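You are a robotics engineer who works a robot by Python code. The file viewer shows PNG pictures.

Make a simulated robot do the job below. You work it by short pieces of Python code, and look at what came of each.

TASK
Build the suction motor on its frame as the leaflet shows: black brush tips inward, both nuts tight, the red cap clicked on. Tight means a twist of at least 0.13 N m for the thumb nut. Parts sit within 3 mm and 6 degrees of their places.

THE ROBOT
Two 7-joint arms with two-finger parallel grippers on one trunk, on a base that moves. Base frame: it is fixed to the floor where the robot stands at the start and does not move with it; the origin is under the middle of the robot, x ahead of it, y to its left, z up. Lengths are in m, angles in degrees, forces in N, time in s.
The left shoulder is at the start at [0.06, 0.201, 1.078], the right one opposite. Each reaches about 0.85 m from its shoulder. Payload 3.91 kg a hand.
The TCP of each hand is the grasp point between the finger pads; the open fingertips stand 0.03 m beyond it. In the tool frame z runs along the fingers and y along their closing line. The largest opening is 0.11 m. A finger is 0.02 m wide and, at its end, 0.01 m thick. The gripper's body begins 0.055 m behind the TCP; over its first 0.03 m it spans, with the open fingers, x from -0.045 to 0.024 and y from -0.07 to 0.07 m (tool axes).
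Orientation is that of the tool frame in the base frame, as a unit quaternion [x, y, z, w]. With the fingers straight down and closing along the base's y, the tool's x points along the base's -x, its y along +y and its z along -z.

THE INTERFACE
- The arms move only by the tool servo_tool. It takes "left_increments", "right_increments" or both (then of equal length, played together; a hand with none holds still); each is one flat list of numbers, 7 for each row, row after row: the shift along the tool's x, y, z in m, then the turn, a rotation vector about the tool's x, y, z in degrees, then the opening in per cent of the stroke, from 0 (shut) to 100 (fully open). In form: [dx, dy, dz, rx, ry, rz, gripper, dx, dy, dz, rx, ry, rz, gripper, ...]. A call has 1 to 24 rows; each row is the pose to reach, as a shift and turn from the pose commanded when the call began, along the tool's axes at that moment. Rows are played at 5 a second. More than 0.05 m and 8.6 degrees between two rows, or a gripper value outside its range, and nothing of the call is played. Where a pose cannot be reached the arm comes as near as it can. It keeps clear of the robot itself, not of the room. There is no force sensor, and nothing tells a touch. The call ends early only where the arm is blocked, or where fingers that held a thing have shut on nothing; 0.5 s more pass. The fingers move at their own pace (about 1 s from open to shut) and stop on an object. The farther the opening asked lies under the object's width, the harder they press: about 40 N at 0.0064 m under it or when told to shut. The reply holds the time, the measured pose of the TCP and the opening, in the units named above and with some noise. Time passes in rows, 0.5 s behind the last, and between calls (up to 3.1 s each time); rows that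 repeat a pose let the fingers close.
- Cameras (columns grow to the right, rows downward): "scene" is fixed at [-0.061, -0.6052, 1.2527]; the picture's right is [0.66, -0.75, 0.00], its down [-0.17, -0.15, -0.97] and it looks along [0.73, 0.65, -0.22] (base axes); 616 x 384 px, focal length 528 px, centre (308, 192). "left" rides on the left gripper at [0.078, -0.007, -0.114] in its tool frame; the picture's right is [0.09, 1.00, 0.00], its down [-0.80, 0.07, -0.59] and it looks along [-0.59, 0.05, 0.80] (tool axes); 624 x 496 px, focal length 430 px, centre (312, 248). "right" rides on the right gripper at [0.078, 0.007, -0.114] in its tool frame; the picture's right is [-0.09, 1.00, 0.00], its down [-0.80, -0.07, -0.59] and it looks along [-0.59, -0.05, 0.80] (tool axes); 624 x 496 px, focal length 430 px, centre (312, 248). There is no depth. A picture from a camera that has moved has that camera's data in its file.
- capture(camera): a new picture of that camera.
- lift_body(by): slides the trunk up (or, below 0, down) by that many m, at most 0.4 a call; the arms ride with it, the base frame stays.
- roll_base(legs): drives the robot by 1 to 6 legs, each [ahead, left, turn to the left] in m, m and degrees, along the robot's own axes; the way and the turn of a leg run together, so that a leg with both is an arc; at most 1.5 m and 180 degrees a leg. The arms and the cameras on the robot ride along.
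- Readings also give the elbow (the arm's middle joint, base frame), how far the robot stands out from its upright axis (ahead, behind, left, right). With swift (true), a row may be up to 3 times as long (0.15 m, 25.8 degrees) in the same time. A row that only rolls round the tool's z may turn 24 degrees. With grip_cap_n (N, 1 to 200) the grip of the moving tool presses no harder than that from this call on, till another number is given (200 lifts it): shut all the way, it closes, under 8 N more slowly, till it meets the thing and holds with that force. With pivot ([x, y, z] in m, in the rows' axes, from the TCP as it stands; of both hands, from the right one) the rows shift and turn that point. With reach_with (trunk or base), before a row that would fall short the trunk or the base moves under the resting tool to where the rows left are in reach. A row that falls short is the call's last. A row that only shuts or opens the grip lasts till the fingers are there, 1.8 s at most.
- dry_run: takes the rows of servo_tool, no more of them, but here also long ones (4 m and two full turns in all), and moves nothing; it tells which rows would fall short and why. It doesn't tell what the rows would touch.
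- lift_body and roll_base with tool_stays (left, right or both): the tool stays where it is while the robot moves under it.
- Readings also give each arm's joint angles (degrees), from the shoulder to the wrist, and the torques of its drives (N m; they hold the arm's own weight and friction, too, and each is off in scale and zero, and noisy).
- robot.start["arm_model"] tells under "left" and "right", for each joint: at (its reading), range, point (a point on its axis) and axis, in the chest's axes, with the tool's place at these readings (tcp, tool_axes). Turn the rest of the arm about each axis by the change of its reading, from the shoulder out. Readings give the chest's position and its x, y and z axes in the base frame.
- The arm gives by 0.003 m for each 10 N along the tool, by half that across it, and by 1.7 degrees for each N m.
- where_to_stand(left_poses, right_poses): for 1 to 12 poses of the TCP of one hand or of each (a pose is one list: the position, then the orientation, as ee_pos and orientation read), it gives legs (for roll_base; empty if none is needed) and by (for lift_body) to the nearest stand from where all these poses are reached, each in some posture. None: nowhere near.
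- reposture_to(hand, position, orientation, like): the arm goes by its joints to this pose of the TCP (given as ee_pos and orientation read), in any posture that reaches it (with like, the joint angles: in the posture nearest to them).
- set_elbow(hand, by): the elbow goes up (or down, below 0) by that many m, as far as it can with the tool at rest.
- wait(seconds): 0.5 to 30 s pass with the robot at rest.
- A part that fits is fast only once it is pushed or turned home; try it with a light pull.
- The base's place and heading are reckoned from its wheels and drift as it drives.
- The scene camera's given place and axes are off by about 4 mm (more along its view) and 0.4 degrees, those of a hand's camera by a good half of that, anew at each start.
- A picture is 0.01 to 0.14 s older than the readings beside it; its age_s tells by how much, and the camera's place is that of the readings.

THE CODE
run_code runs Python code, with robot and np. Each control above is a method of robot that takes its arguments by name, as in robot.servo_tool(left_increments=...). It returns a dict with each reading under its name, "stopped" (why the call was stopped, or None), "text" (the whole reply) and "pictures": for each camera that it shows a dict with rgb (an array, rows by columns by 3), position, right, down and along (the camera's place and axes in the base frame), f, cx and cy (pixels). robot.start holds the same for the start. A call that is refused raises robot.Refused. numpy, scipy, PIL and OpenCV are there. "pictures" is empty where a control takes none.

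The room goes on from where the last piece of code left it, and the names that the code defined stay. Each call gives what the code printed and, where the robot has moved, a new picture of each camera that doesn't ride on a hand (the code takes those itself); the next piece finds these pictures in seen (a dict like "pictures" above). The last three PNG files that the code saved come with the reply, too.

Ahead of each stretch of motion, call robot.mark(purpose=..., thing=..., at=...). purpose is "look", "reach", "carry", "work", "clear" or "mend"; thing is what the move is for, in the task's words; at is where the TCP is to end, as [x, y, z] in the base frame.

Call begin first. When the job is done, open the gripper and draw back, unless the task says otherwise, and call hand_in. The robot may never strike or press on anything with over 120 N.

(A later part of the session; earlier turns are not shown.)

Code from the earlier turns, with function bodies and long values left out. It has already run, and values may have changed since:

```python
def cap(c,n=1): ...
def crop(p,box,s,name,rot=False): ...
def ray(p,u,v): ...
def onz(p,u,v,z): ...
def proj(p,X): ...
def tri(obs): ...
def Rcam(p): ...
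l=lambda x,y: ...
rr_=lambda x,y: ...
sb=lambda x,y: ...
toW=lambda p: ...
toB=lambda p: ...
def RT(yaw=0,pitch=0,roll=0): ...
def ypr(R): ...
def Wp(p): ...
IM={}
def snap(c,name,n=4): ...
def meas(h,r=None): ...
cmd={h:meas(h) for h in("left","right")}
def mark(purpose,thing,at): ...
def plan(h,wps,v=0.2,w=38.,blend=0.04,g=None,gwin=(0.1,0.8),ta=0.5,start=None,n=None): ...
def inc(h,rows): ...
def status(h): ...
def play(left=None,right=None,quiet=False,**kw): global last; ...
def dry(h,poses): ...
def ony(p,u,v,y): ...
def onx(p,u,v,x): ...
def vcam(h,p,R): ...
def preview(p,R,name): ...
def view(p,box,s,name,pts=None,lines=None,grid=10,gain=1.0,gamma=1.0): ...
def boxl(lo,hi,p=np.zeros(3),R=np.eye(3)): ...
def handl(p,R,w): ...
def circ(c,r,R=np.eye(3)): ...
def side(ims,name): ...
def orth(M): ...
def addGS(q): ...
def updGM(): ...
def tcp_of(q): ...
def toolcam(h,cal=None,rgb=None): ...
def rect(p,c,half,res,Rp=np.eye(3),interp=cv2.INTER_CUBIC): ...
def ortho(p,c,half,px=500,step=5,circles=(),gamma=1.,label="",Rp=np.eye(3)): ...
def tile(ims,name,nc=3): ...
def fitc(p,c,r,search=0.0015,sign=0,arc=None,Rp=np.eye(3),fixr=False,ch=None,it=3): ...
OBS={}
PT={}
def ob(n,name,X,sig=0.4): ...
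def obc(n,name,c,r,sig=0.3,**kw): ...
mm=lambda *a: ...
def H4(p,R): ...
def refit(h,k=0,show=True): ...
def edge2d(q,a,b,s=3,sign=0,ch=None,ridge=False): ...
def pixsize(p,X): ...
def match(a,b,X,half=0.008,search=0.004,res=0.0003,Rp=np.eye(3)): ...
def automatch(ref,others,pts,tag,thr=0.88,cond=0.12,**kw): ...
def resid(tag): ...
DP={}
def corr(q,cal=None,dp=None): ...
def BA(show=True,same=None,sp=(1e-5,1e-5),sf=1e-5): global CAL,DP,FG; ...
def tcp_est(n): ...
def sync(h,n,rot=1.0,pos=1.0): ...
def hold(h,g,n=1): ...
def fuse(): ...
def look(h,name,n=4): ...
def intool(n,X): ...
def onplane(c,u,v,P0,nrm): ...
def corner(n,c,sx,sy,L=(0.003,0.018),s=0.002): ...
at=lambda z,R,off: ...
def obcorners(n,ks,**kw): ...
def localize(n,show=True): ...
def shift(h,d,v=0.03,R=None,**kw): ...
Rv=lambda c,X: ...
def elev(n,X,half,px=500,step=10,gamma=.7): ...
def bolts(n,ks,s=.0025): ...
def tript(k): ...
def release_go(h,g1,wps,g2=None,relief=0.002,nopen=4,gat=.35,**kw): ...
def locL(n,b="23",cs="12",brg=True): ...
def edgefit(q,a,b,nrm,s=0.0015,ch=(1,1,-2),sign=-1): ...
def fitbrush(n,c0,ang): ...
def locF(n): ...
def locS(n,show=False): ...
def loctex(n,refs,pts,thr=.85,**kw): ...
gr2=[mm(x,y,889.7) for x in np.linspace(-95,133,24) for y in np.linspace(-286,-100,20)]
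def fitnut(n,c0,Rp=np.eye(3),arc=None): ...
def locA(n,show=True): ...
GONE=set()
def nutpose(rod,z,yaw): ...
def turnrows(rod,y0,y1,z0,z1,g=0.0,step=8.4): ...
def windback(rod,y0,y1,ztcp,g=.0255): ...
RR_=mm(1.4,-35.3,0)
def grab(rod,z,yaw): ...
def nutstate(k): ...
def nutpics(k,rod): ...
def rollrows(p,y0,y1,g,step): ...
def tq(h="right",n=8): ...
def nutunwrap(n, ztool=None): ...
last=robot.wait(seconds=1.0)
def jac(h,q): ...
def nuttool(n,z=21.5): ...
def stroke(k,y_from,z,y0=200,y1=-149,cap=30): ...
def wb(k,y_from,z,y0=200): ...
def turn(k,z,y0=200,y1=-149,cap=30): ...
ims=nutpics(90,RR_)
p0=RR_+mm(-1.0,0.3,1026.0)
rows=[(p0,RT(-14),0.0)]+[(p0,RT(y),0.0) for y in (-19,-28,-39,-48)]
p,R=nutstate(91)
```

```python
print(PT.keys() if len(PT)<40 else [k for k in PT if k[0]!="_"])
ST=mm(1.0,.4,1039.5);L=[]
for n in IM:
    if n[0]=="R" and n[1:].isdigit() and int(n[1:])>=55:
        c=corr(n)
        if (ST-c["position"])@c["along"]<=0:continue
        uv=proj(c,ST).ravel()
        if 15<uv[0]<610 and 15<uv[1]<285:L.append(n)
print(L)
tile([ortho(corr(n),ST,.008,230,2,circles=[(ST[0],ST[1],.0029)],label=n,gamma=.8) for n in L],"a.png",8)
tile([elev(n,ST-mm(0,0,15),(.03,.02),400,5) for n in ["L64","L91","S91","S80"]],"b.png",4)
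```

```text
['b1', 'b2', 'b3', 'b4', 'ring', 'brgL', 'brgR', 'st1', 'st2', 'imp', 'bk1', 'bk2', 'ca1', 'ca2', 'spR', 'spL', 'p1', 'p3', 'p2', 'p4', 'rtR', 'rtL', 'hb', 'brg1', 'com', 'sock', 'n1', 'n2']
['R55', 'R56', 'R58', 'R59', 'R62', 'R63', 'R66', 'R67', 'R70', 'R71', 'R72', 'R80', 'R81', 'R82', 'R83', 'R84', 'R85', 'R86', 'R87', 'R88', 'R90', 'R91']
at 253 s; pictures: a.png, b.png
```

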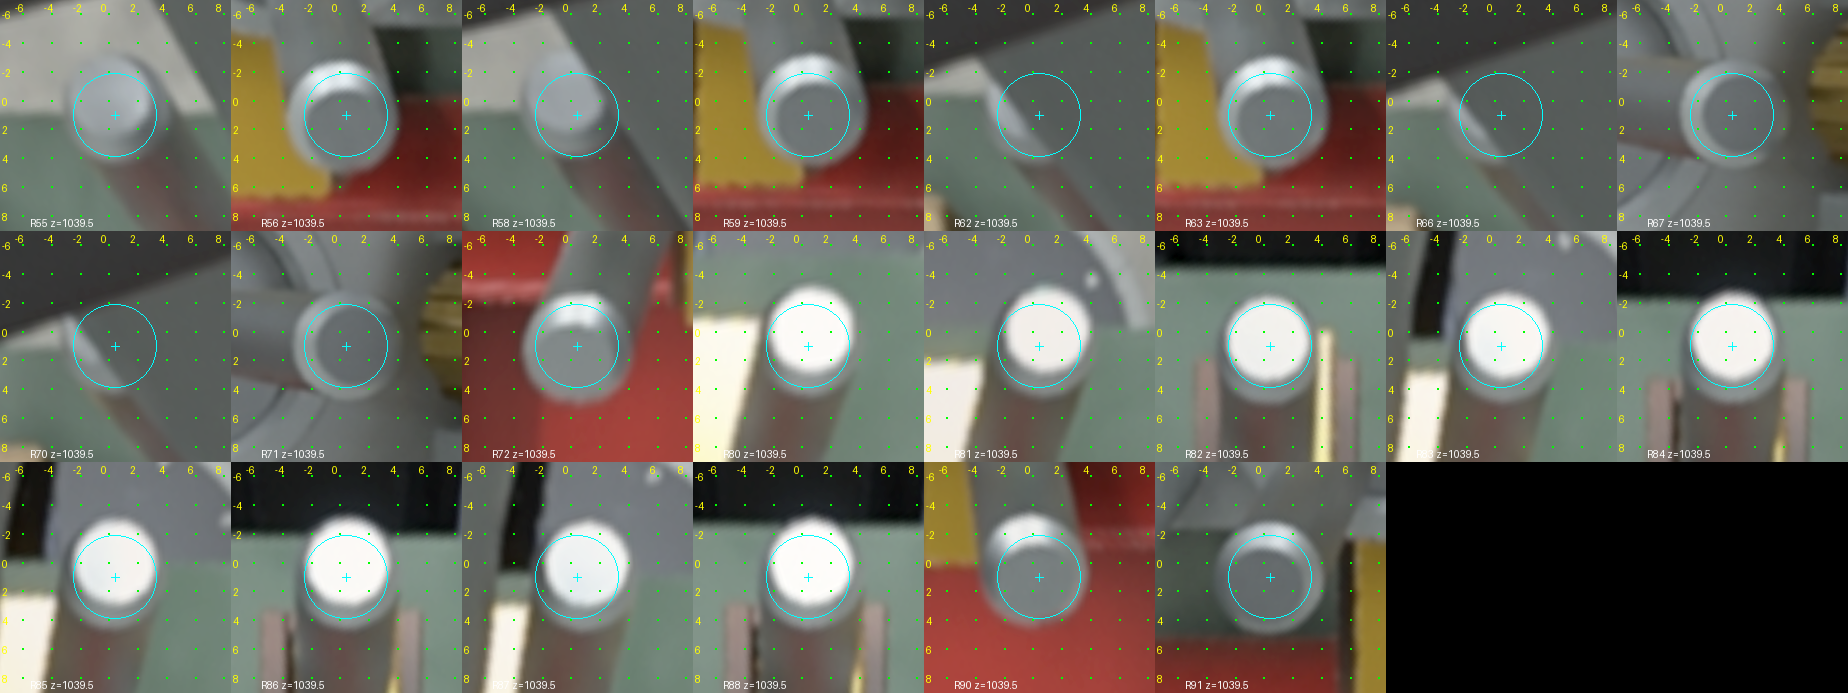

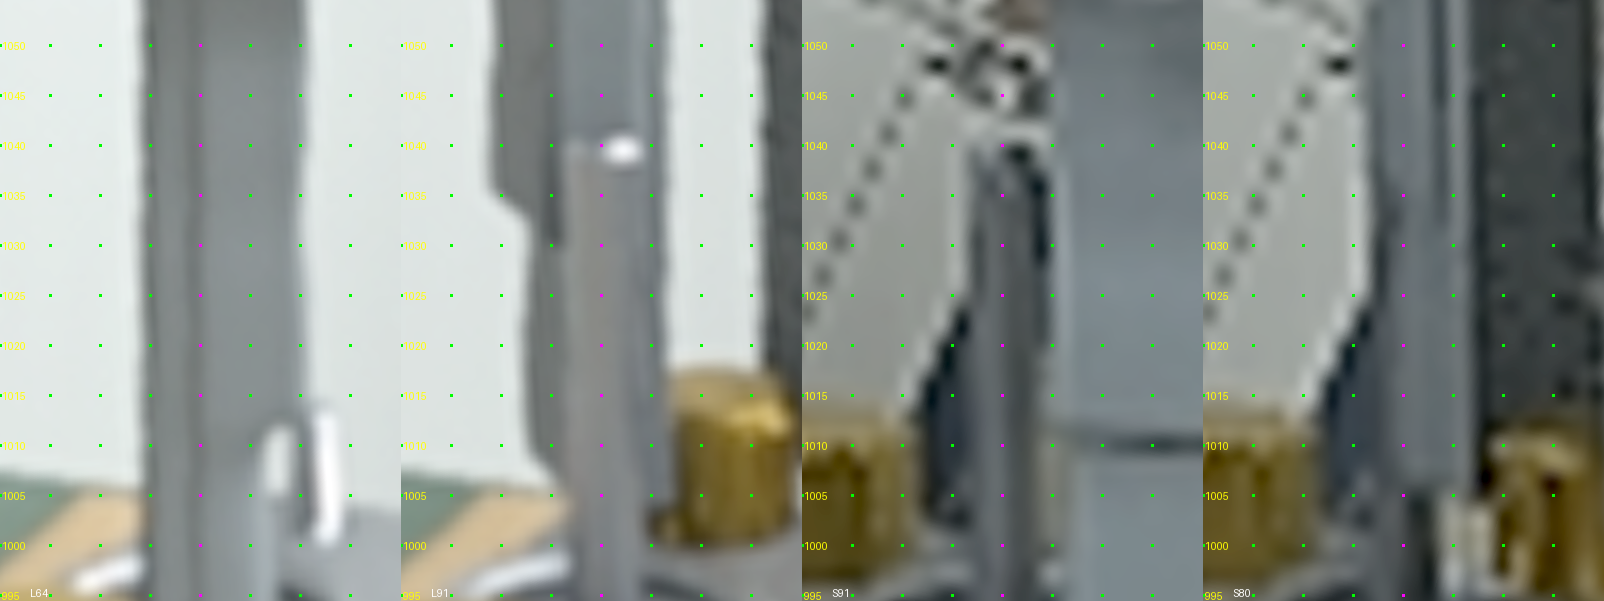

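```python
ST=mm(.9,.35,1040.3);BG=PT["brgL"].copy();IP=PT["imp"].copy()
mark("reach","top bearing",np.r_[BG[:2],.9246])
p0=cmd["right"][0]
rr=release_go("right",.0255,[(np.r_[p0[:2],1.050],RT(-48),.10),(np.r_[p0[:2]+[0,-.012],1.082],RT(-44)),(np.r_[IP[:2]+[0,.01],1.060],RT(-8)),(np.r_[IP[:2],.968],RT(0),.13)],g2=.034,relief=0.0,nopen=3,gat=.38,blend=[.01,.02,.05])
ll=plan("left",[(np.r_[BG[:2]+[-.01,.012],1.010],RT(-88,3)),(np.r_[BG[:2],.985],RT(-90)),(np.r_[BG[:2],.945],RT(-90),.09)],v=.15,blend=[.03,.012],g=.04,gwin=(.1,.8))
ll=hold("left",.11,len(rr)-len(ll))+ll if len(ll)<len(rr) else ll
for a,b in zip(rr,ll): print((a[0]*1000).round(0),ypr(a[1]).round(0)[0],a[2],"|",(b[0]*1000).round(0),ypr(b[1]).round(0),b[2])
dry("left",[(r[0],r[1]) for r in ll][-24:])
play(left=ll,right=rr,grip_cap_n=200)
look("left","L92");locA("L92")
look("right","R92");loctex("R92",["R77","R11","R17","R2"],gr2);print(localize("R92",0)[0]*1000)
tile([view(IM[n],(0,0,624,330),1.5,None,grid=50) for n in ("L92","R92")],"a.png",2)
```

```text
[   0.  -35. 1026.] -48.0 0.0255 | [ -70.  200. 1085.] [-68.  36.   0.] 0.11
[   0.  -35. 1026.] -48.0 0.0255 | [ -70.  200. 1085.] [-68.  36.   0.] 0.11
[   0.  -35. 1026.] -48.0 0.0255 | [ -70.  200. 1085.] [-68.  36.   0.] 0.11
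[   0.  -35. 1030.] -48.0 0.0255 | [ -70.  200. 1085.] [-68.  36.   0.] 0.11
[   0.  -35. 1041.] -48.0 0.0255 | [ -65.  199. 1082.] [-69.  35.   0.] 0.11
[   0.  -42. 1068.] -46.0 0.0255 | [ -52.  195. 1075.] [-71.  32.   1.] 0.04
[   2.  -70. 1079.] -39.0 0.0255 | [ -30.  188. 1063.] [-74.  26.   1.] 0.04
[   4. -105. 1075.] -32.0 0.034 | [  -8.  181. 1050.] [-78.  21.   2.] 0.04
[   6. -140. 1070.] -25.0 0.034 | [  15.  175. 1037.] [-81.  15.   1.] 0.04
[   8. -175. 1066.] -17.0 0.034 | [  38.  168. 1024.] [-84.   9.   1.] 0.04
[  10. -202. 1055.] -10.0 0.034 | [  57.  161. 1012.] [-88.   4.   0.] 0.04
[  11. -219. 1035.] -6.0 0.034 | [ 71. 152. 992.] [-89.   1.   0.] 0.04
[  11. -225. 1011.] -4.0 0.034 | [ 74. 148. 973.] [-90.  -0.   0.] 0.04
[  11. -227.  988.] -2.0 0.034 | [ 74. 148. 958.] [-90.  -0.   0.] 0.04
[  11. -229.  973.] -0.0 0.034 | [ 74. 148. 948.] [-90.  -0.   0.] 0.04
[  11. -229.  968.] 0.0 0.034 | [ 74. 148. 945.] [-90.  -0.   0.] 0.04
every row is in reach
t=257.3 left meas [ 71.2257 149.0231 945.6   ] ypr [-90.44   0.16   0.03] | err [-2.5  0.7  0.6] [-0.44  0.16  0.03] w=39.8
   q [-16.4, 42.6, -10.0, 87.7, -16.0, 54.0, -72.1] tq [-4.73, -13.88, 1.54, -5.99, -0.03, 0.04, -0.03] stopped=None
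t=257.3 right meas [  12.1851 -228.1895  968.2   ] ypr [-0.2  -0.02  0.11] | err [1.  1.  0.2] [-0.2  -0.02  0.11] w=34.1
   q [-28.6, 32.6, -38.1, 101.5, -0.8, 50.0, -3.5] tq [-4.37, -9.12, 0.38, -5.06, 0.0, 0.01, -0.05] stopped=None
[L92] tcp [ 71.04 147.57 945.62] ypr [-90.4    0.13   0.05] err [-2.65 -0.76  0.62] [-0.4   0.13  0.05] w=39.8 cam-ee [-1.1  0.2 -0.7]
<L92> tcp [ 72.67 148.46 945.2 ] ypr [-90.39   0.11   0.08] dp [ 1.63 -0.81 -0.11  0.38  0.51  0.09] res [ 0.4 -0.3]
   used ['brgL']
[R92] tcp [  13.63 -229.87  967.02] ypr [-0.2  -0.06  0.06] err [ 2.43 -0.65 -0.98] [-0.2  -0.06  0.06] w=34.1 cam-ee [-1.1 -0.6 -0.9]
tex 64
[  14.6028 -229.7236  967.7233]
at 257 s; pictures: scene, a.png
```

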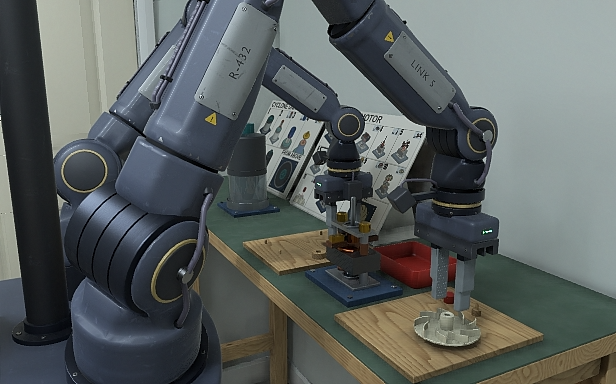

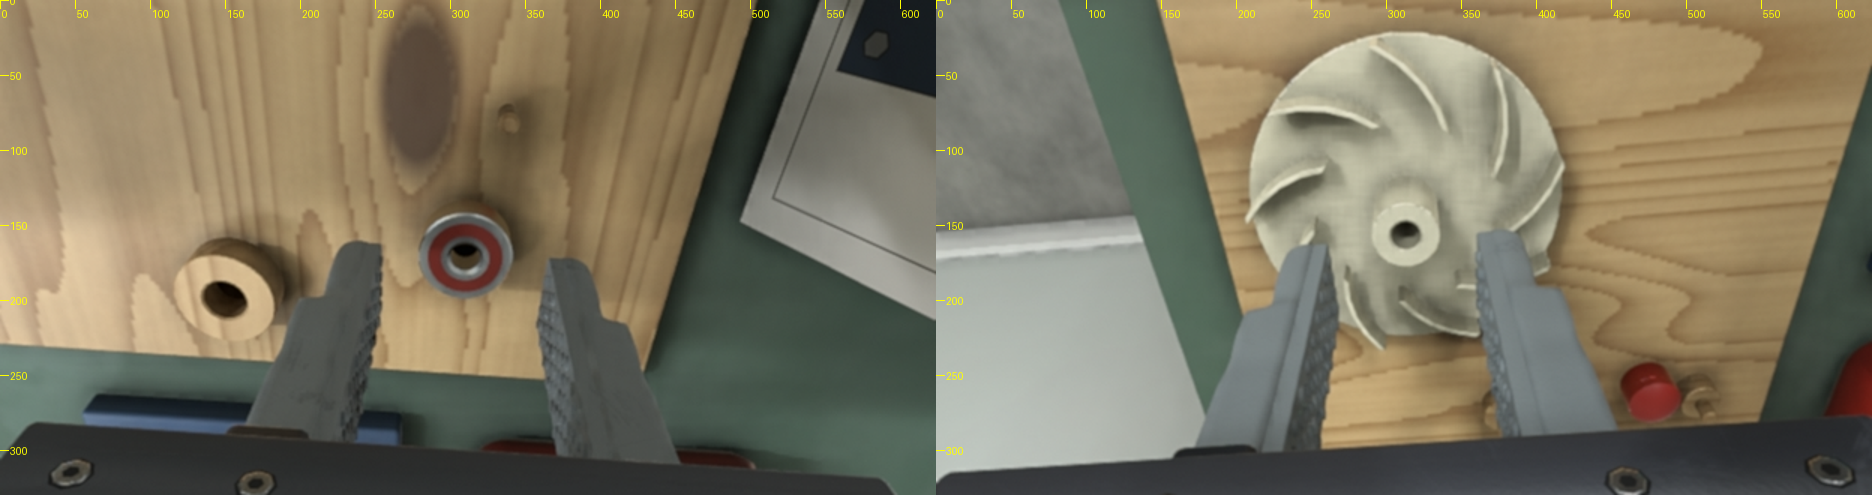

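```python
def brgtool(n,z=25.0,h="left"):
    c=dict(toolcam(h));c["rgb"]=IM[n]["rgb"]
    for k in ("f","cx","cy"): c[k]=IM[n][k]
    X,r,e,ok=fitc(c,mm(0,0,z),.01015,sign=1,ch=[-1,1,1],search=.002)
    # depth from the ring's known size
    X2=c["position"]+(X-c["position"])*.01015/r
    print(n,"brg in tool",(X*1000).round(2),"r",round(r*1000,3),"by size",(X2*1000).round(2),round(e,3),ok);return X,X2
brgtool("L92",45.5)
print(fitc(corr("L92"),PT["sock"],.0059,sign=1,search=.002),PT["sock"])
p,R=tcp_est("L92")
shift("left",np.r_[BG[:2],.9246]-p,v=.04)
look("left","L93");locA("L93");X,X2=brgtool("L93")
print(fitc(corr("L93"),PT["sock"],.0059,sign=1,search=.002))
view(IM["L93"],(90,90,450,300),4,"a.png",grid=20)
```

```text
L92 brg in tool [-0.06  0.9  45.5 ] r 10.268 by size [ 0.86  0.82 43.64] 0.007 1.0
(array([0.0061, 0.1303, 0.9013]), np.float64(0.0062960549235310075), np.float64(0.07849799018062485), np.float64(1.0)) [0.0064 0.1308 0.9013]
t=258.6 left meas [ 72.5195 151.2335 924.1   ] ypr [-90.44   0.16   0.03] | err [-2.2  3.  -0.3] [-0.44  0.16  0.03] w=39.8
   q [-15.6, 44.8, -10.0, 88.2, -16.3, 51.3, -71.9] tq [-4.33, -14.98, 1.37, -5.21, -0.1, -0.1, -0.08] stopped=None
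[L93] tcp [ 72.72 148.94 924.21] ypr [-90.4    0.17   0.08] err [-1.98  0.75 -0.19] [-0.4   0.17  0.08] w=39.8 cam-ee [-0.3 -1.4 -0.5]
<L93> tcp [ 73.72 148.56 924.48] ypr [-90.39   0.18   0.1 ] dp [ 0.91  0.5   0.06 -0.24  0.36  0.04] res [0.3 0.2]
   used ['brgL']
L93 brg in tool [-0.23 -0.1  25.  ] r 10.289 by size [ 0.86 -0.18 23.09] 0.004 1.0
(array([0.0061, 0.1305, 0.9013]), np.float64(0.006390545983810167), np.float64(0.0811711135475122), np.float64(1.0))
at 259 s; pictures: scene, a.png
```

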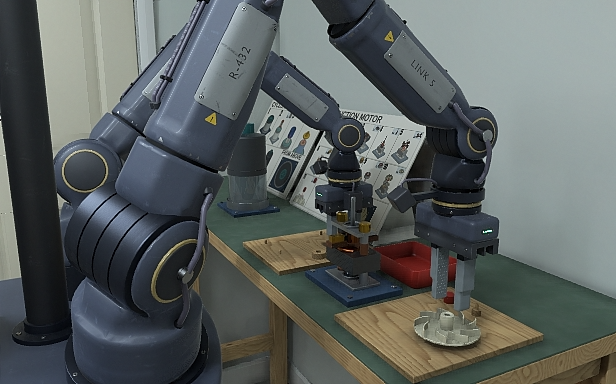

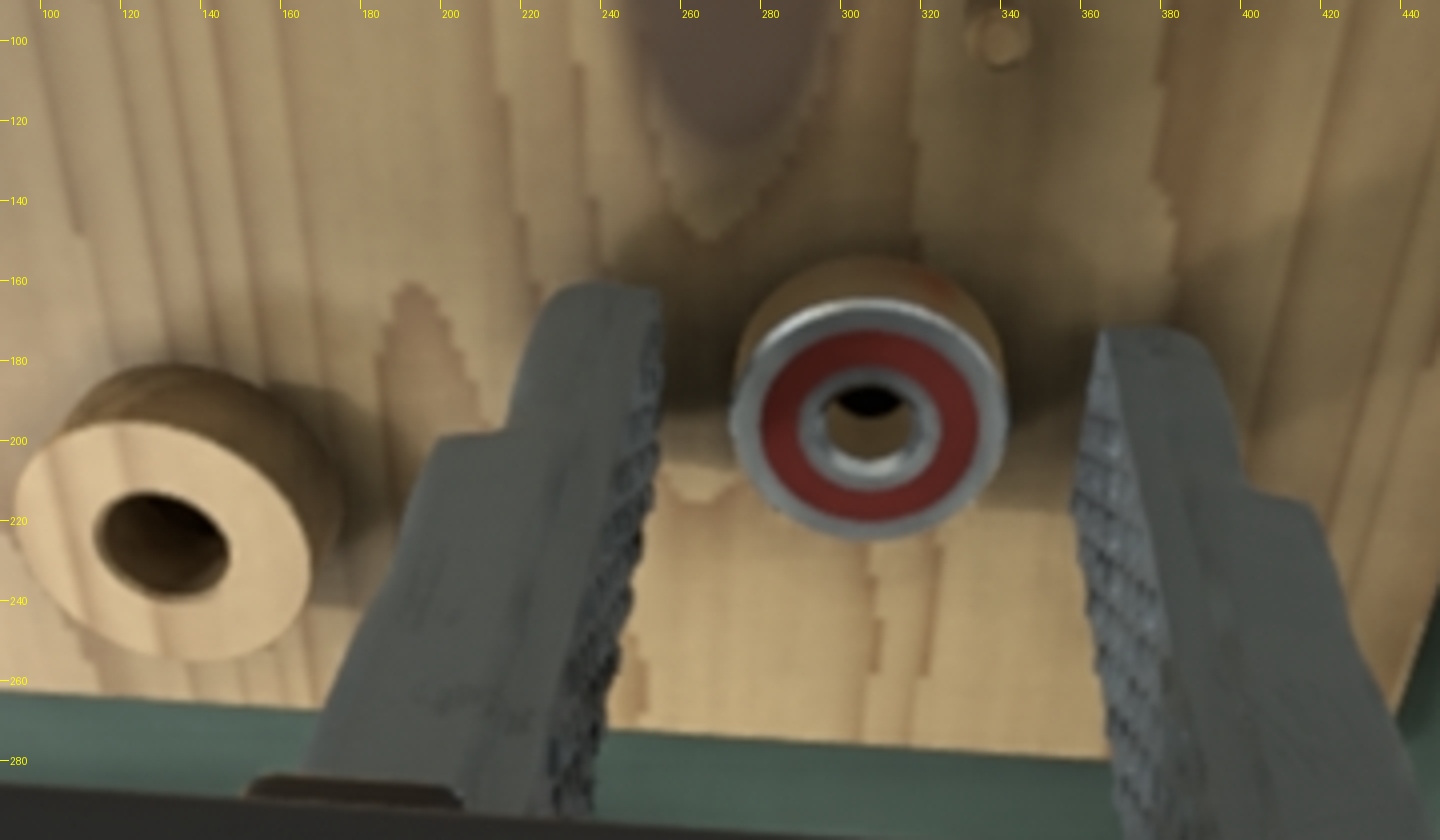

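```python
play(left=hold("left",0.0,4),grip_cap_n=25)
look("left","L94");X,X2=brgtool("L94",24.8)
assert .023<last["left_width"]<.027 and np.linalg.norm(X[:2])<.001
GONE.add("brgL") if isinstance(GONE,set) else GONE.append("brgL")
mark("carry","top bearing",np.r_[ST[:2],1.0245])
p0=cmd["left"][0]
wps=[(np.r_[p0[:2],.965],RT(-90),.12),(np.r_[p0[:2]+[-.015,-.03],1.085],None),(np.r_[ST[:2]+[.001,0],1.112],None),(np.r_[ST[:2]+[.001,0],1.080],RT(-90),.06)]
play(left=plan("left",wps,blend=[.015,.05,.025]))
look("left","L95");locA("L95");X,X2=brgtool("L95",24.8)
view(IM["L95"],(112,0,512,300),3,"a.png",grid=20)
snap("scene","S95");elev("S95",ST,(.03,.03),600,5).save("b.png")
```

```text
t=260.8 left meas [ 72.2969 151.2552 925.    ] ypr [-90.44   0.19  -0.13] | err [-2.4  3.1  0.6] [-0.44  0.19 -0.13] w=24.9
   q [-15.5, 44.8, -10.0, 88.0, -16.2, 51.6, -72.0] tq [-4.53, -13.58, 1.57, -4.83, 0.05, 0.03, -0.06] stopped=None
[L94] tcp [ 72.58 149.29 924.87] ypr [-90.4    0.16  -0.06] err [-2.11  1.1   0.47] [-0.4   0.16 -0.06] w=24.9 cam-ee [-0.1 -0.7 -1. ]
L94 brg in tool [ 0.12  0.18 24.8 ] r 10.229 by size [ 0.74  0.14 23.71] 0.025 1.0
t=263.8 left meas [   0.0367    1.2995 1079.8   ] ypr [-90.35   0.09  -0.06] | err [-1.9  0.9 -0.2] [-0.35  0.09 -0.06] w=24.9
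   q [-37.9, 35.4, -5.6, 83.3, -14.0, 73.0, -52.3] tq [-3.5, -12.18, 1.54, -6.55, -0.08, -0.1, -0.02] stopped=None
[L95] tcp [   0.46   -0.68 1080.73] ypr [-90.39   0.08  -0.08] err [-1.44 -1.03  0.73] [-0.39  0.08 -0.08] w=24.9 cam-ee [ 0.1 -0.7  1.1]
<L95> tcp [   0.59   -0.27 1080.51] ypr [-90.39   0.06  -0.07] dp [ 0.14 -0.4  -0.06  0.41  0.14  0.09] res [ 0.2 -0.5]
   used ['b1']
L95 brg in tool [ 0.17  0.17 24.8 ] r 10.228 by size [ 0.78  0.13 23.72] 0.018 1.0
at 264 s; pictures: scene, a.png, b.png
```

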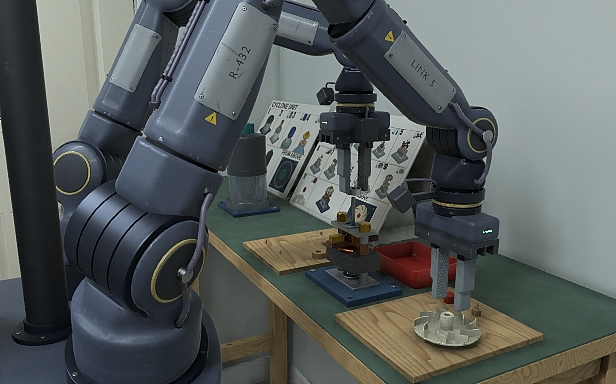

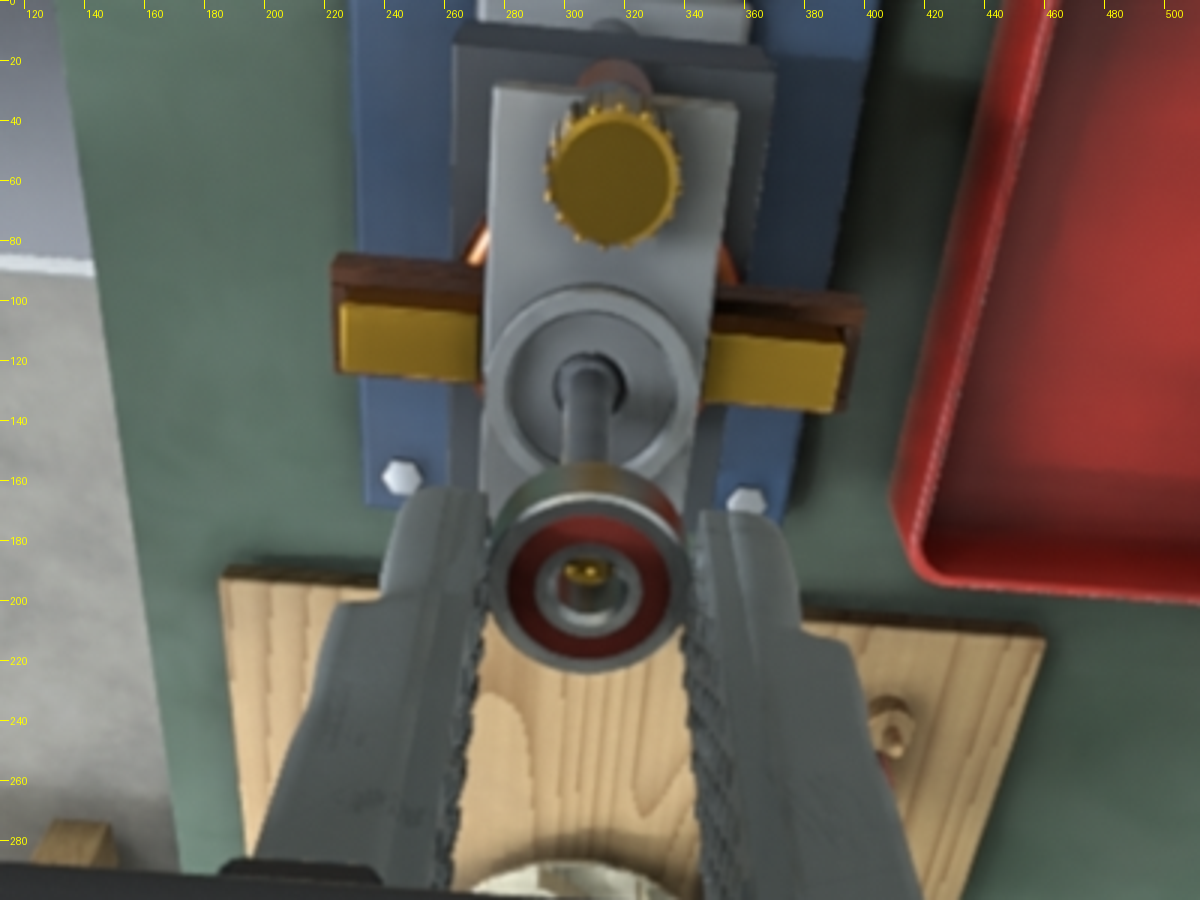

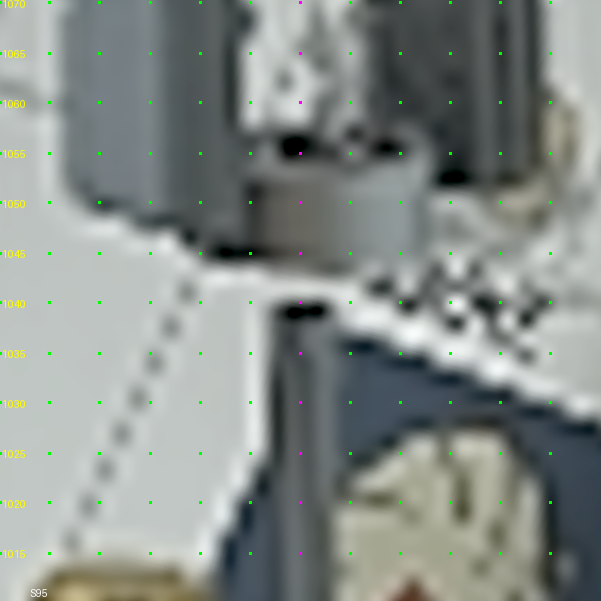

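```python
PT["nutL"]=mm(1.4,36.8,1004.2);PT["nutR"]=mm(1.4,-35.25,1004.2);PT["tring"]=mm(1.35,.75,993.7)
def locT(n,keys=("nutL","nutR","tring"),show=True):
    for it in range(2):
        c=corr(n)
        for k in keys:
            OBS.pop((n,k),None)
            uv=proj(c,PT[k]).ravel()
            if not(25<uv[0]<600 and 25<uv[1]<285):continue
            if k=="tring": X,r,e,ok=fitc(c,PT[k],.01425,sign=1,search=.0012)
            else: X,r,e,ok=fitnut(n,PT[k])
            if it and show:print(k,(X*1000).round(2),round(r*1000,2),round(e,3),round(ok,2))
            if e<.15 and ok>.65 and np.linalg.norm(X-PT[k])<.002: ob(n,k,X,.5)
        o=localize(n,show and it==1)
    return o
p,R=locT("L95",("nutL","tring"))
bc=p+R@mm(.17,.17,24.8);print(bc*1000)
c=corr("L95")
tile([ortho(c,PT["nutL"],.012,450,2,circles=[(*PT["nutL"][:2],.0081)]),ortho(c,PT["tring"],.02,450,5,circles=[(*PT["tring"][:2],.01425),(*PT["tring"][:2],.017)]),view(c,(270,100,345,175),6,None,grid=10,lines=[[ST+mm(3.8,0,0),mm(5.0,.5,990)],[ST-mm(3.8,0,0),mm(-2.6,.5,990)],circ(mm(1.2,.5,989.6),.0038)])],"a.png",3)
```

```text
nutL [   1.77   37.12 1004.2 ] 8.72 0.194 0.79
tring [  1.02   0.66 993.7 ] 14.23 0.047 0.73
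<L95> tcp [   0.96   -0.11 1080.6 ] ypr [-90.39   0.06  -0.08] dp [ 0.54 -0.45 -0.21  0.39  0.04  0.09] res [-0.9 -0.2  1.4 -0.2]
[   1.094     0.0341 1055.7965]
at 264 s; pictures: a.png
```

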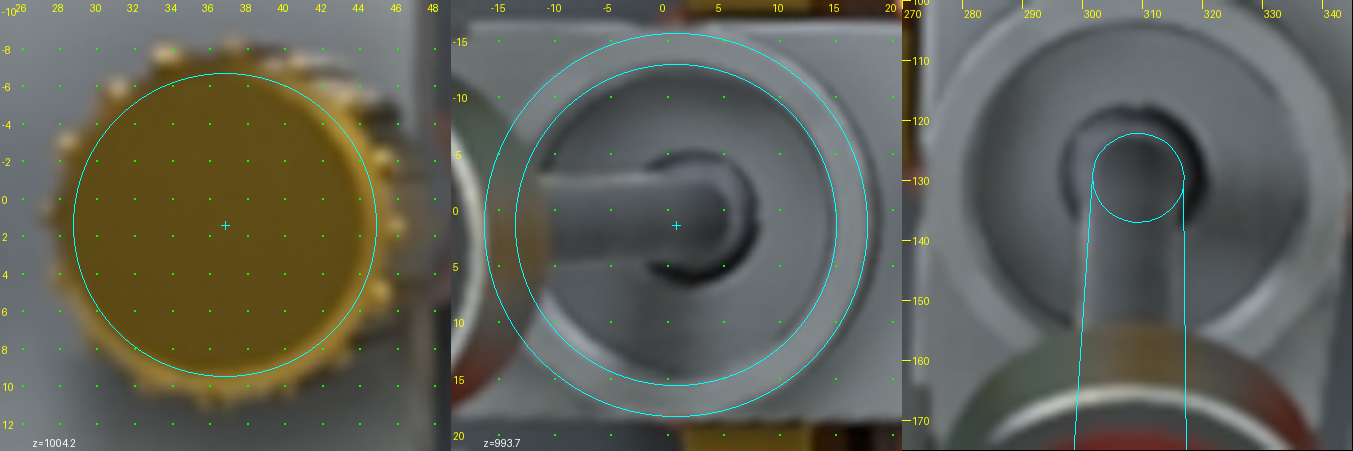

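```python
p0=cmd["left"][0]+mm(-.4,.15,0)
play(left=plan("left",[(p0-mm(0,0,2.5),None),(p0-mm(0,0,9.5),None)],v=.02,ta=.3,blend=.001))
look("left","L96");locA("L96",0);p,R=locT("L96",("nutL","tring"));X,X2=brgtool("L96",24.8)
snap("scene","S96")
tile([view(IM["L96"],(240,90,380,230),4,None,grid=20),elev("S96",ST,(.03,.03),560,5)],"a.png",2)
```

```text
t=265.0 left meas [  -1.9653    2.8875 1070.7   ] ypr [-90.35   0.09  -0.06] | err [-3.5  2.4  0.2] [-0.35  0.09 -0.06] w=24.9
   q [-37.6, 35.6, -5.6, 84.9, -14.1, 71.2, -52.1] tq [-3.08, -11.8, 1.56, -7.03, -0.03, 0.01, -0.08] stopped=None
[L96] tcp [  -1.66    1.09 1071.19] ypr [-90.35   0.13  -0.08] err [-3.16  0.59  0.69] [-0.35  0.13 -0.08] w=24.9 cam-ee [-0.1 -0.4  0.2]
no landmarks
Traceback (most recent call last):
  File "code117", line 13, in locT
    o=localize(n,show and it==1)
  File "code27", line 8, in localize
    so=least_squares(lambda x:np.r_[((proj(corr(n,None,{n:x}),X)-U[:,:2])/U[:,2:]).ravel(),x/np.repeat([.0005,.0009],3)],np.zeros(6),x_scale=1e-3,loss='soft_l1',f_scale=2)
  File "code27", line 8, in <lambda>
    so=least_squares(lambda x:np.r_[((proj(corr(n,None,{n:x}),X)-U[:,:2])/U[:,2:]).ravel(),x/np.repeat([.0005,.0009],3)],np.zeros(6),x_scale=1e-3,loss='soft_l1',f_scale=2)
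                                      ~~~~^^^^^^^^^^^^^^^^^^^^^^
  File "code2", line 26, in proj
    d=np.array(X,float)-np.array(p["position"])
      ~~~~~~~~~~~~~~~~~^~~~~~~~~~~~~~~~~~~~~~~~
ValueError: operands could not be broadcast together with shapes (0,) (3,)
at 265 s; pictures: scene
```

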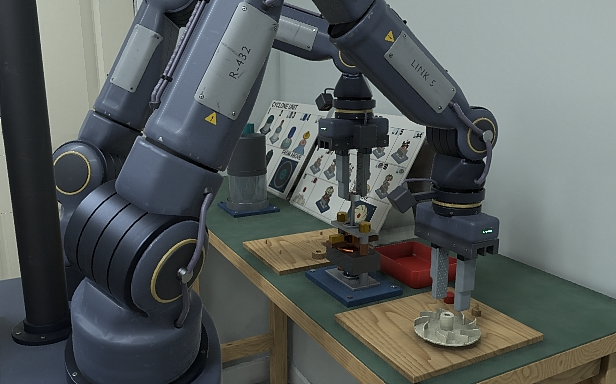

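```python
def seed(n,p):
    DP[n]=np.zeros(6);p0,_=tcp_est(n);DP[n]=np.r_[np.array(p)-p0,0,0,0]
seed("L96",mm(.5,.1,1071.1))
try: p,R=locT("L96",("nutL","tring"))
except Exception as e: print(e)
X,X2=brgtool("L96",24.8)
snap("scene","S96")
tile([view(IM["L96"],(240,90,380,230),4,None,grid=20),elev("S96",ST,(.03,.03),560,5)],"a.png",2)
```

```text
nutL [   1.46   36.73 1004.2 ] 9.12 0.11 0.77
tring [  1.16   0.71 993.7 ] 14.29 0.049 0.67
<L96> tcp [  -0.35    1.35 1071.16] ypr [-90.34   0.12  -0.05] dp [ 1.24 -0.13 -0.07  0.08  0.55  0.12] res [-0.1 -0.2  0.9  0.1]
L96 brg in tool [ 0.16  0.17 24.8 ] r 10.225 by size [ 0.75  0.13 23.77] 0.021 1.0
at 265 s; pictures: a.png
```

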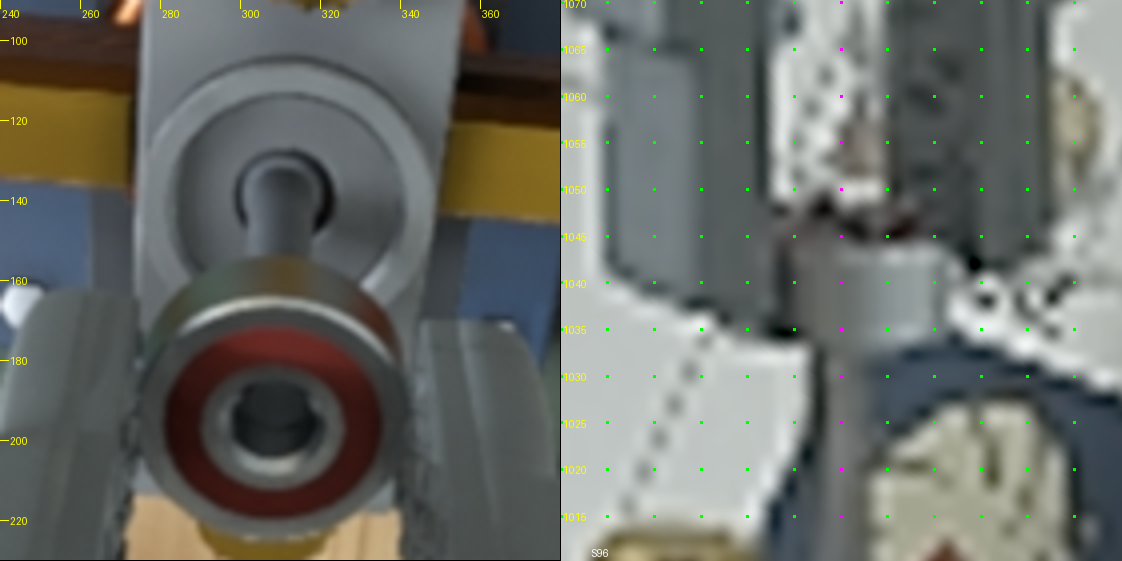

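```python
p0=cmd["left"][0]+mm(1.2,-.6,0)
play(left=plan("left",[(np.r_[p0[:2],1.034],None,.05),(np.r_[p0[:2],1.0232],None,.02)],ta=.3,blend=.002))
look("left","L97");seed("L97",mm(1,.6,1024.5))
try: p,R=locT("L97",("nutL",))
except Exception as e: print(e)
X,X2=brgtool("L97",24.8)
snap("scene","S97")
tile([view(IM["L97"],(220,60,400,260),3,None,grid=20),elev("S97",mm(1.3,.7,1005),(.03,.03),600,5)],"a.png",2)
```

```text
t=266.8 left meas [  -0.2858    2.1397 1024.4   ] ypr [-90.35   0.09  -0.06] | err [-3.   2.2  1.2] [-0.35  0.09 -0.06] w=25.0
   q [-36.1, 38.9, -5.8, 88.8, -14.8, 63.8, -51.6] tq [-3.04, -12.21, 1.43, -6.63, -0.15, -0.14, -0.08] stopped=None
[L97] tcp [   0.16   -0.21 1024.58] ypr [-90.34   0.08  -0.12] err [-2.54 -0.11  1.38] [-0.34  0.08 -0.12] w=25.0 cam-ee [ 0.2 -1.4 -0.4]
nutL [   1.33   36.73 1004.2 ] 8.9 0.085 0.76
<L97> tcp [   1.18    0.33 1024.42] ypr [-90.33   0.07  -0.11] dp [ 1.01 -0.44 -0.15  0.2   0.32  0.1 ] res [ 0.5 -0.3]
L97 brg in tool [ 0.13  0.17 24.8 ] r 10.238 by size [ 0.82  0.12 23.59] 0.031 0.9666666666666667
at 267 s; pictures: scene, a.png
```

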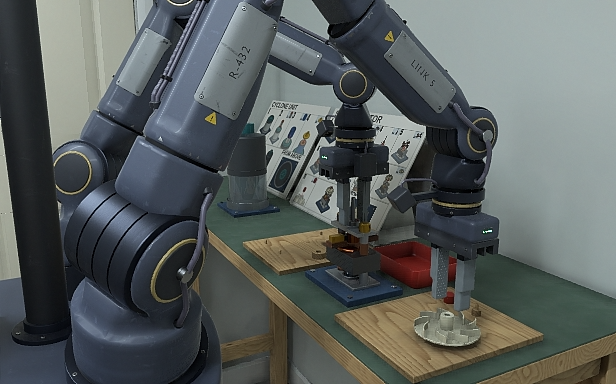

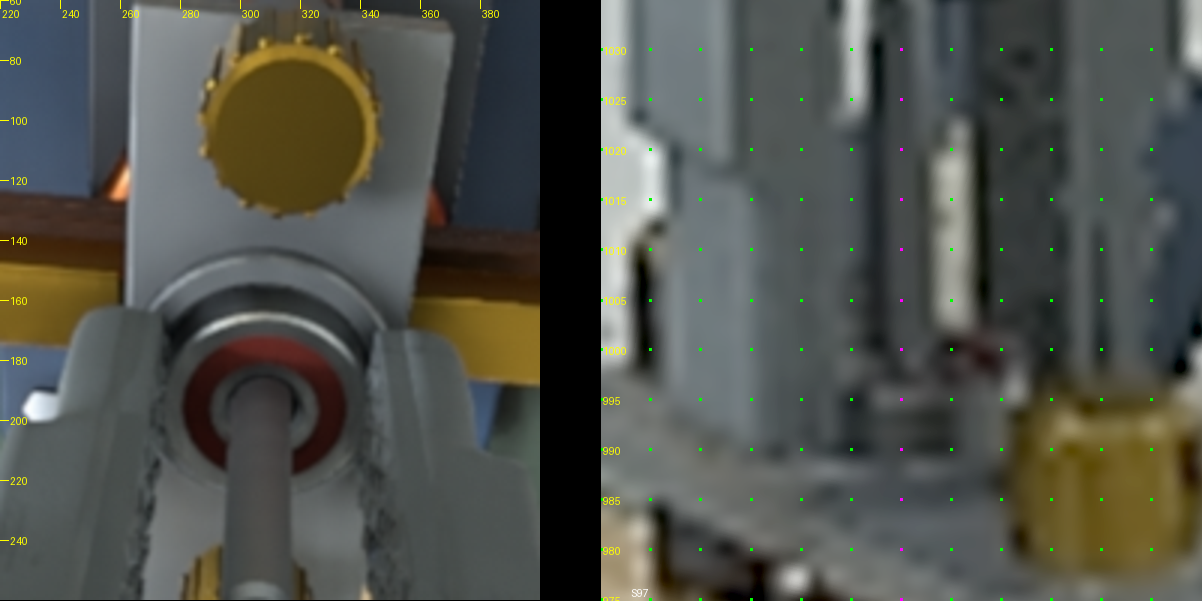

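```python
mark("work","top bearing",np.r_[ST[:2],1.0243])
shift("left",mm(0,0,-2.6),v=.02)
look("left","L98");seed("L98",mm(1.2,.4,1024.3))
try: p,R=locT("L98",("nutL",))
except Exception as e: print(e)
X,X2=brgtool("L98",24.8)
tile([view(IM[n],(250,110,370,240),5,None,grid=20) for n in ("L97","L98")],"a.png",2)
# impeller geometry
look("right","R98");loctex("R98",["R77","R11","R17","R2"],gr2);print(localize("R98",0)[0]*1000)
c=corr("R98");print(fitc(c,IP,.009,sign=-1,search=.0015));print(fitc(c,IP,.004,sign=1,search=.0015))
snap("scene","S98")
tile([ortho(c,IP,.03,600,5,circles=[(IP[0],IP[1],.009),(IP[0],IP[1],.004)]),elev("S98",IP-mm(0,0,10),(.03,.05),1000,5)],"b.png",2)
```

```text
t=267.4 left meas [  -0.2858    2.1397 1024.4   ] ypr [-90.35   0.19  -0.13] | err [-3.   2.2  3.8] [-0.35  0.19 -0.13] w=24.9
   q [-36.0, 38.9, -5.8, 88.8, -14.8, 63.8, -51.7] tq [-2.47, -9.52, 1.17, -5.1, -0.18, -0.48, -0.04] stopped=None
[L98] tcp [   0.18   -0.2  1024.54] ypr [-90.34   0.14  -0.13] err [-2.52 -0.1   3.94] [-0.34  0.14 -0.13] w=24.9 cam-ee [ 0.2 -1.4 -0.4]
nutL [   1.34   36.75 1004.2 ] 8.75 0.133 0.87
<L98> tcp [   1.11    0.19 1024.44] ypr [-90.33   0.13  -0.11] dp [ 0.92 -0.29 -0.11  0.14  0.3   0.1 ] res [ 0.4 -0.2]
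L98 brg in tool [ 0.13  0.16 24.8 ] r 10.232 by size [ 0.77  0.11 23.67] 0.027 0.9666666666666667
[R98] tcp [  13.5  -230.05  967.38] ypr [-0.22 -0.04  0.06] err [ 2.3  -0.83 -0.62] [-0.22 -0.04  0.06] w=34.1 cam-ee [-1.  -0.6 -0.9]
tex 69
[  14.569 -229.969  968.125]
(array([ 0.0114, -0.2294,  0.9214]), np.float64(0.00901453007439391), np.float64(0.05630471523596775), np.float64(0.9888888888888889))
(array([ 0.0114, -0.2294,  0.9214]), np.float64(0.003948005570985932), np.float64(0.026204148017825585), np.float64(1.0))
at 267 s; pictures: scene, a.png
```

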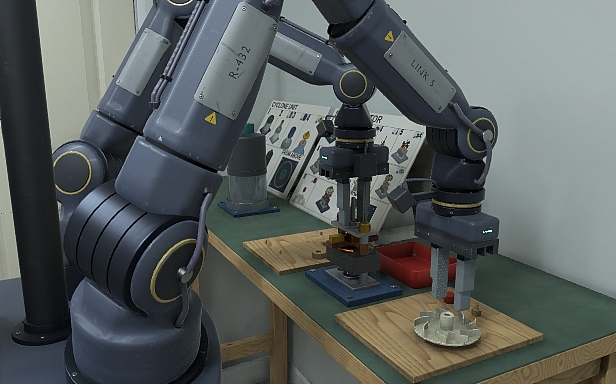

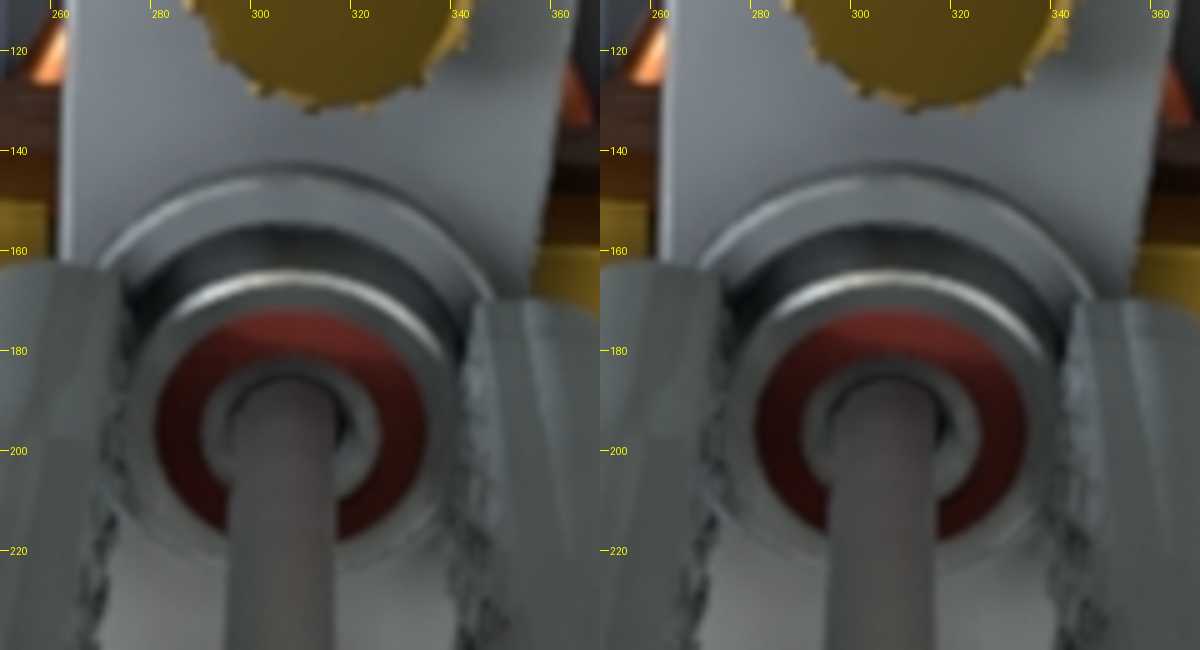

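```python
c=corr("R98")
tile([ortho(c,IP,.03,600,5,circles=[(IP[0],IP[1],.009),(IP[0],IP[1],.004)]),ortho(c,np.r_[IP[:2],.905],.05,600,10)],"a.png",2)
cands=[]
for n in IM:
    if n[0] not in "RL":continue
    cc=corr(n);d=IP-cc["position"]
    if d@cc["along"]<=0:continue
    uv=proj(cc,IP).ravel()
    if 15<uv[0]<610 and 15<uv[1]<290: cands.append((round(np.degrees(np.arcsin(-d[2]/np.linalg.norm(d)))),n,round(np.linalg.norm(d),2)))
cands.sort();print(cands)
tile([elev("S91",IP-mm(0,0,15),(.035,.05),900,5),elev(cands[0][1],IP-mm(0,0,15),(.035,.05),900,5)],"b.png",2)
dry("left",[(mm(1,1,1090),RT(-90)),(mm(0,160,1070),RT(-90,40))])
```

```text
[(20, 'L49', np.float64(0.61)), (20, 'L50', np.float64(0.61)), (20, 'L53', np.float64(0.61)), (20, 'L54', np.float64(0.61)), (20, 'L56', np.float64(0.61)), (20, 'L57', np.float64(0.61)), (20, 'L58', np.float64(0.61)), (20, 'L59', np.float64(0.61)), (20, 'L60', np.float64(0.61)), (20, 'L63', np.float64(0.61)), (20, 'L64', np.float64(0.61)), (20, 'L65', np.float64(0.61)), (20, 'L66', np.float64(0.61)), (20, 'L67', np.float64(0.61)), (20, 'L68', np.float64(0.61)), (20, 'L69', np.float64(0.61)), (20, 'L71', np.float64(0.61)), (20, 'L72', np.float64(0.61)), (20, 'L73', np.float64(0.61)), (20, 'L74', np.float64(0.61)), (20, 'L80', np.float64(0.61)), (20, 'L81', np.float64(0.61)), (20, 'L82', np.float64(0.61)), (20, 'L86', np.float64(0.61)), (20, 'L88', np.float64(0.61)), (20, 'L90', np.float64(0.61)), (20, 'L91', np.float64(0.61)), (27, 'L10', np.float64(0.61)), (27, 'L14', np.float64(0.61)), (27, 'L16', np.float64(0.61)), (27, 'L3', np.float64(0.61)), (27, 'L6', np.float64(0.61)), (27, 'L7', np.float64(0.61)), (27, 'L8', np.float64(0.61)), (43, 'R82', np.float64(0.32)), (43, 'R84', np.float64(0.32)), (43, 'R86', np.float64(0.32)), (43,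 'R88', np.float64(0.32)), (44, 'R78', np.float64(0.17)), (44, 'R79', np.float64(0.17)), (45, 'R4', np.float64(0.16)), (48, 'R77', np.float64(0.18)), (49, 'R0', np.float64(0.51)), (55, 'R3', np.float64(0.2)), (62, 'R1', np.float64(0.44)), (62, 'R2', np.float64(0.44)), (66, 'R92', np.float64(0.17)), (66, 'R98', np.float64(0.17))]
every row is in reach
at 267 s; pictures: scene, a.png, b.png
```

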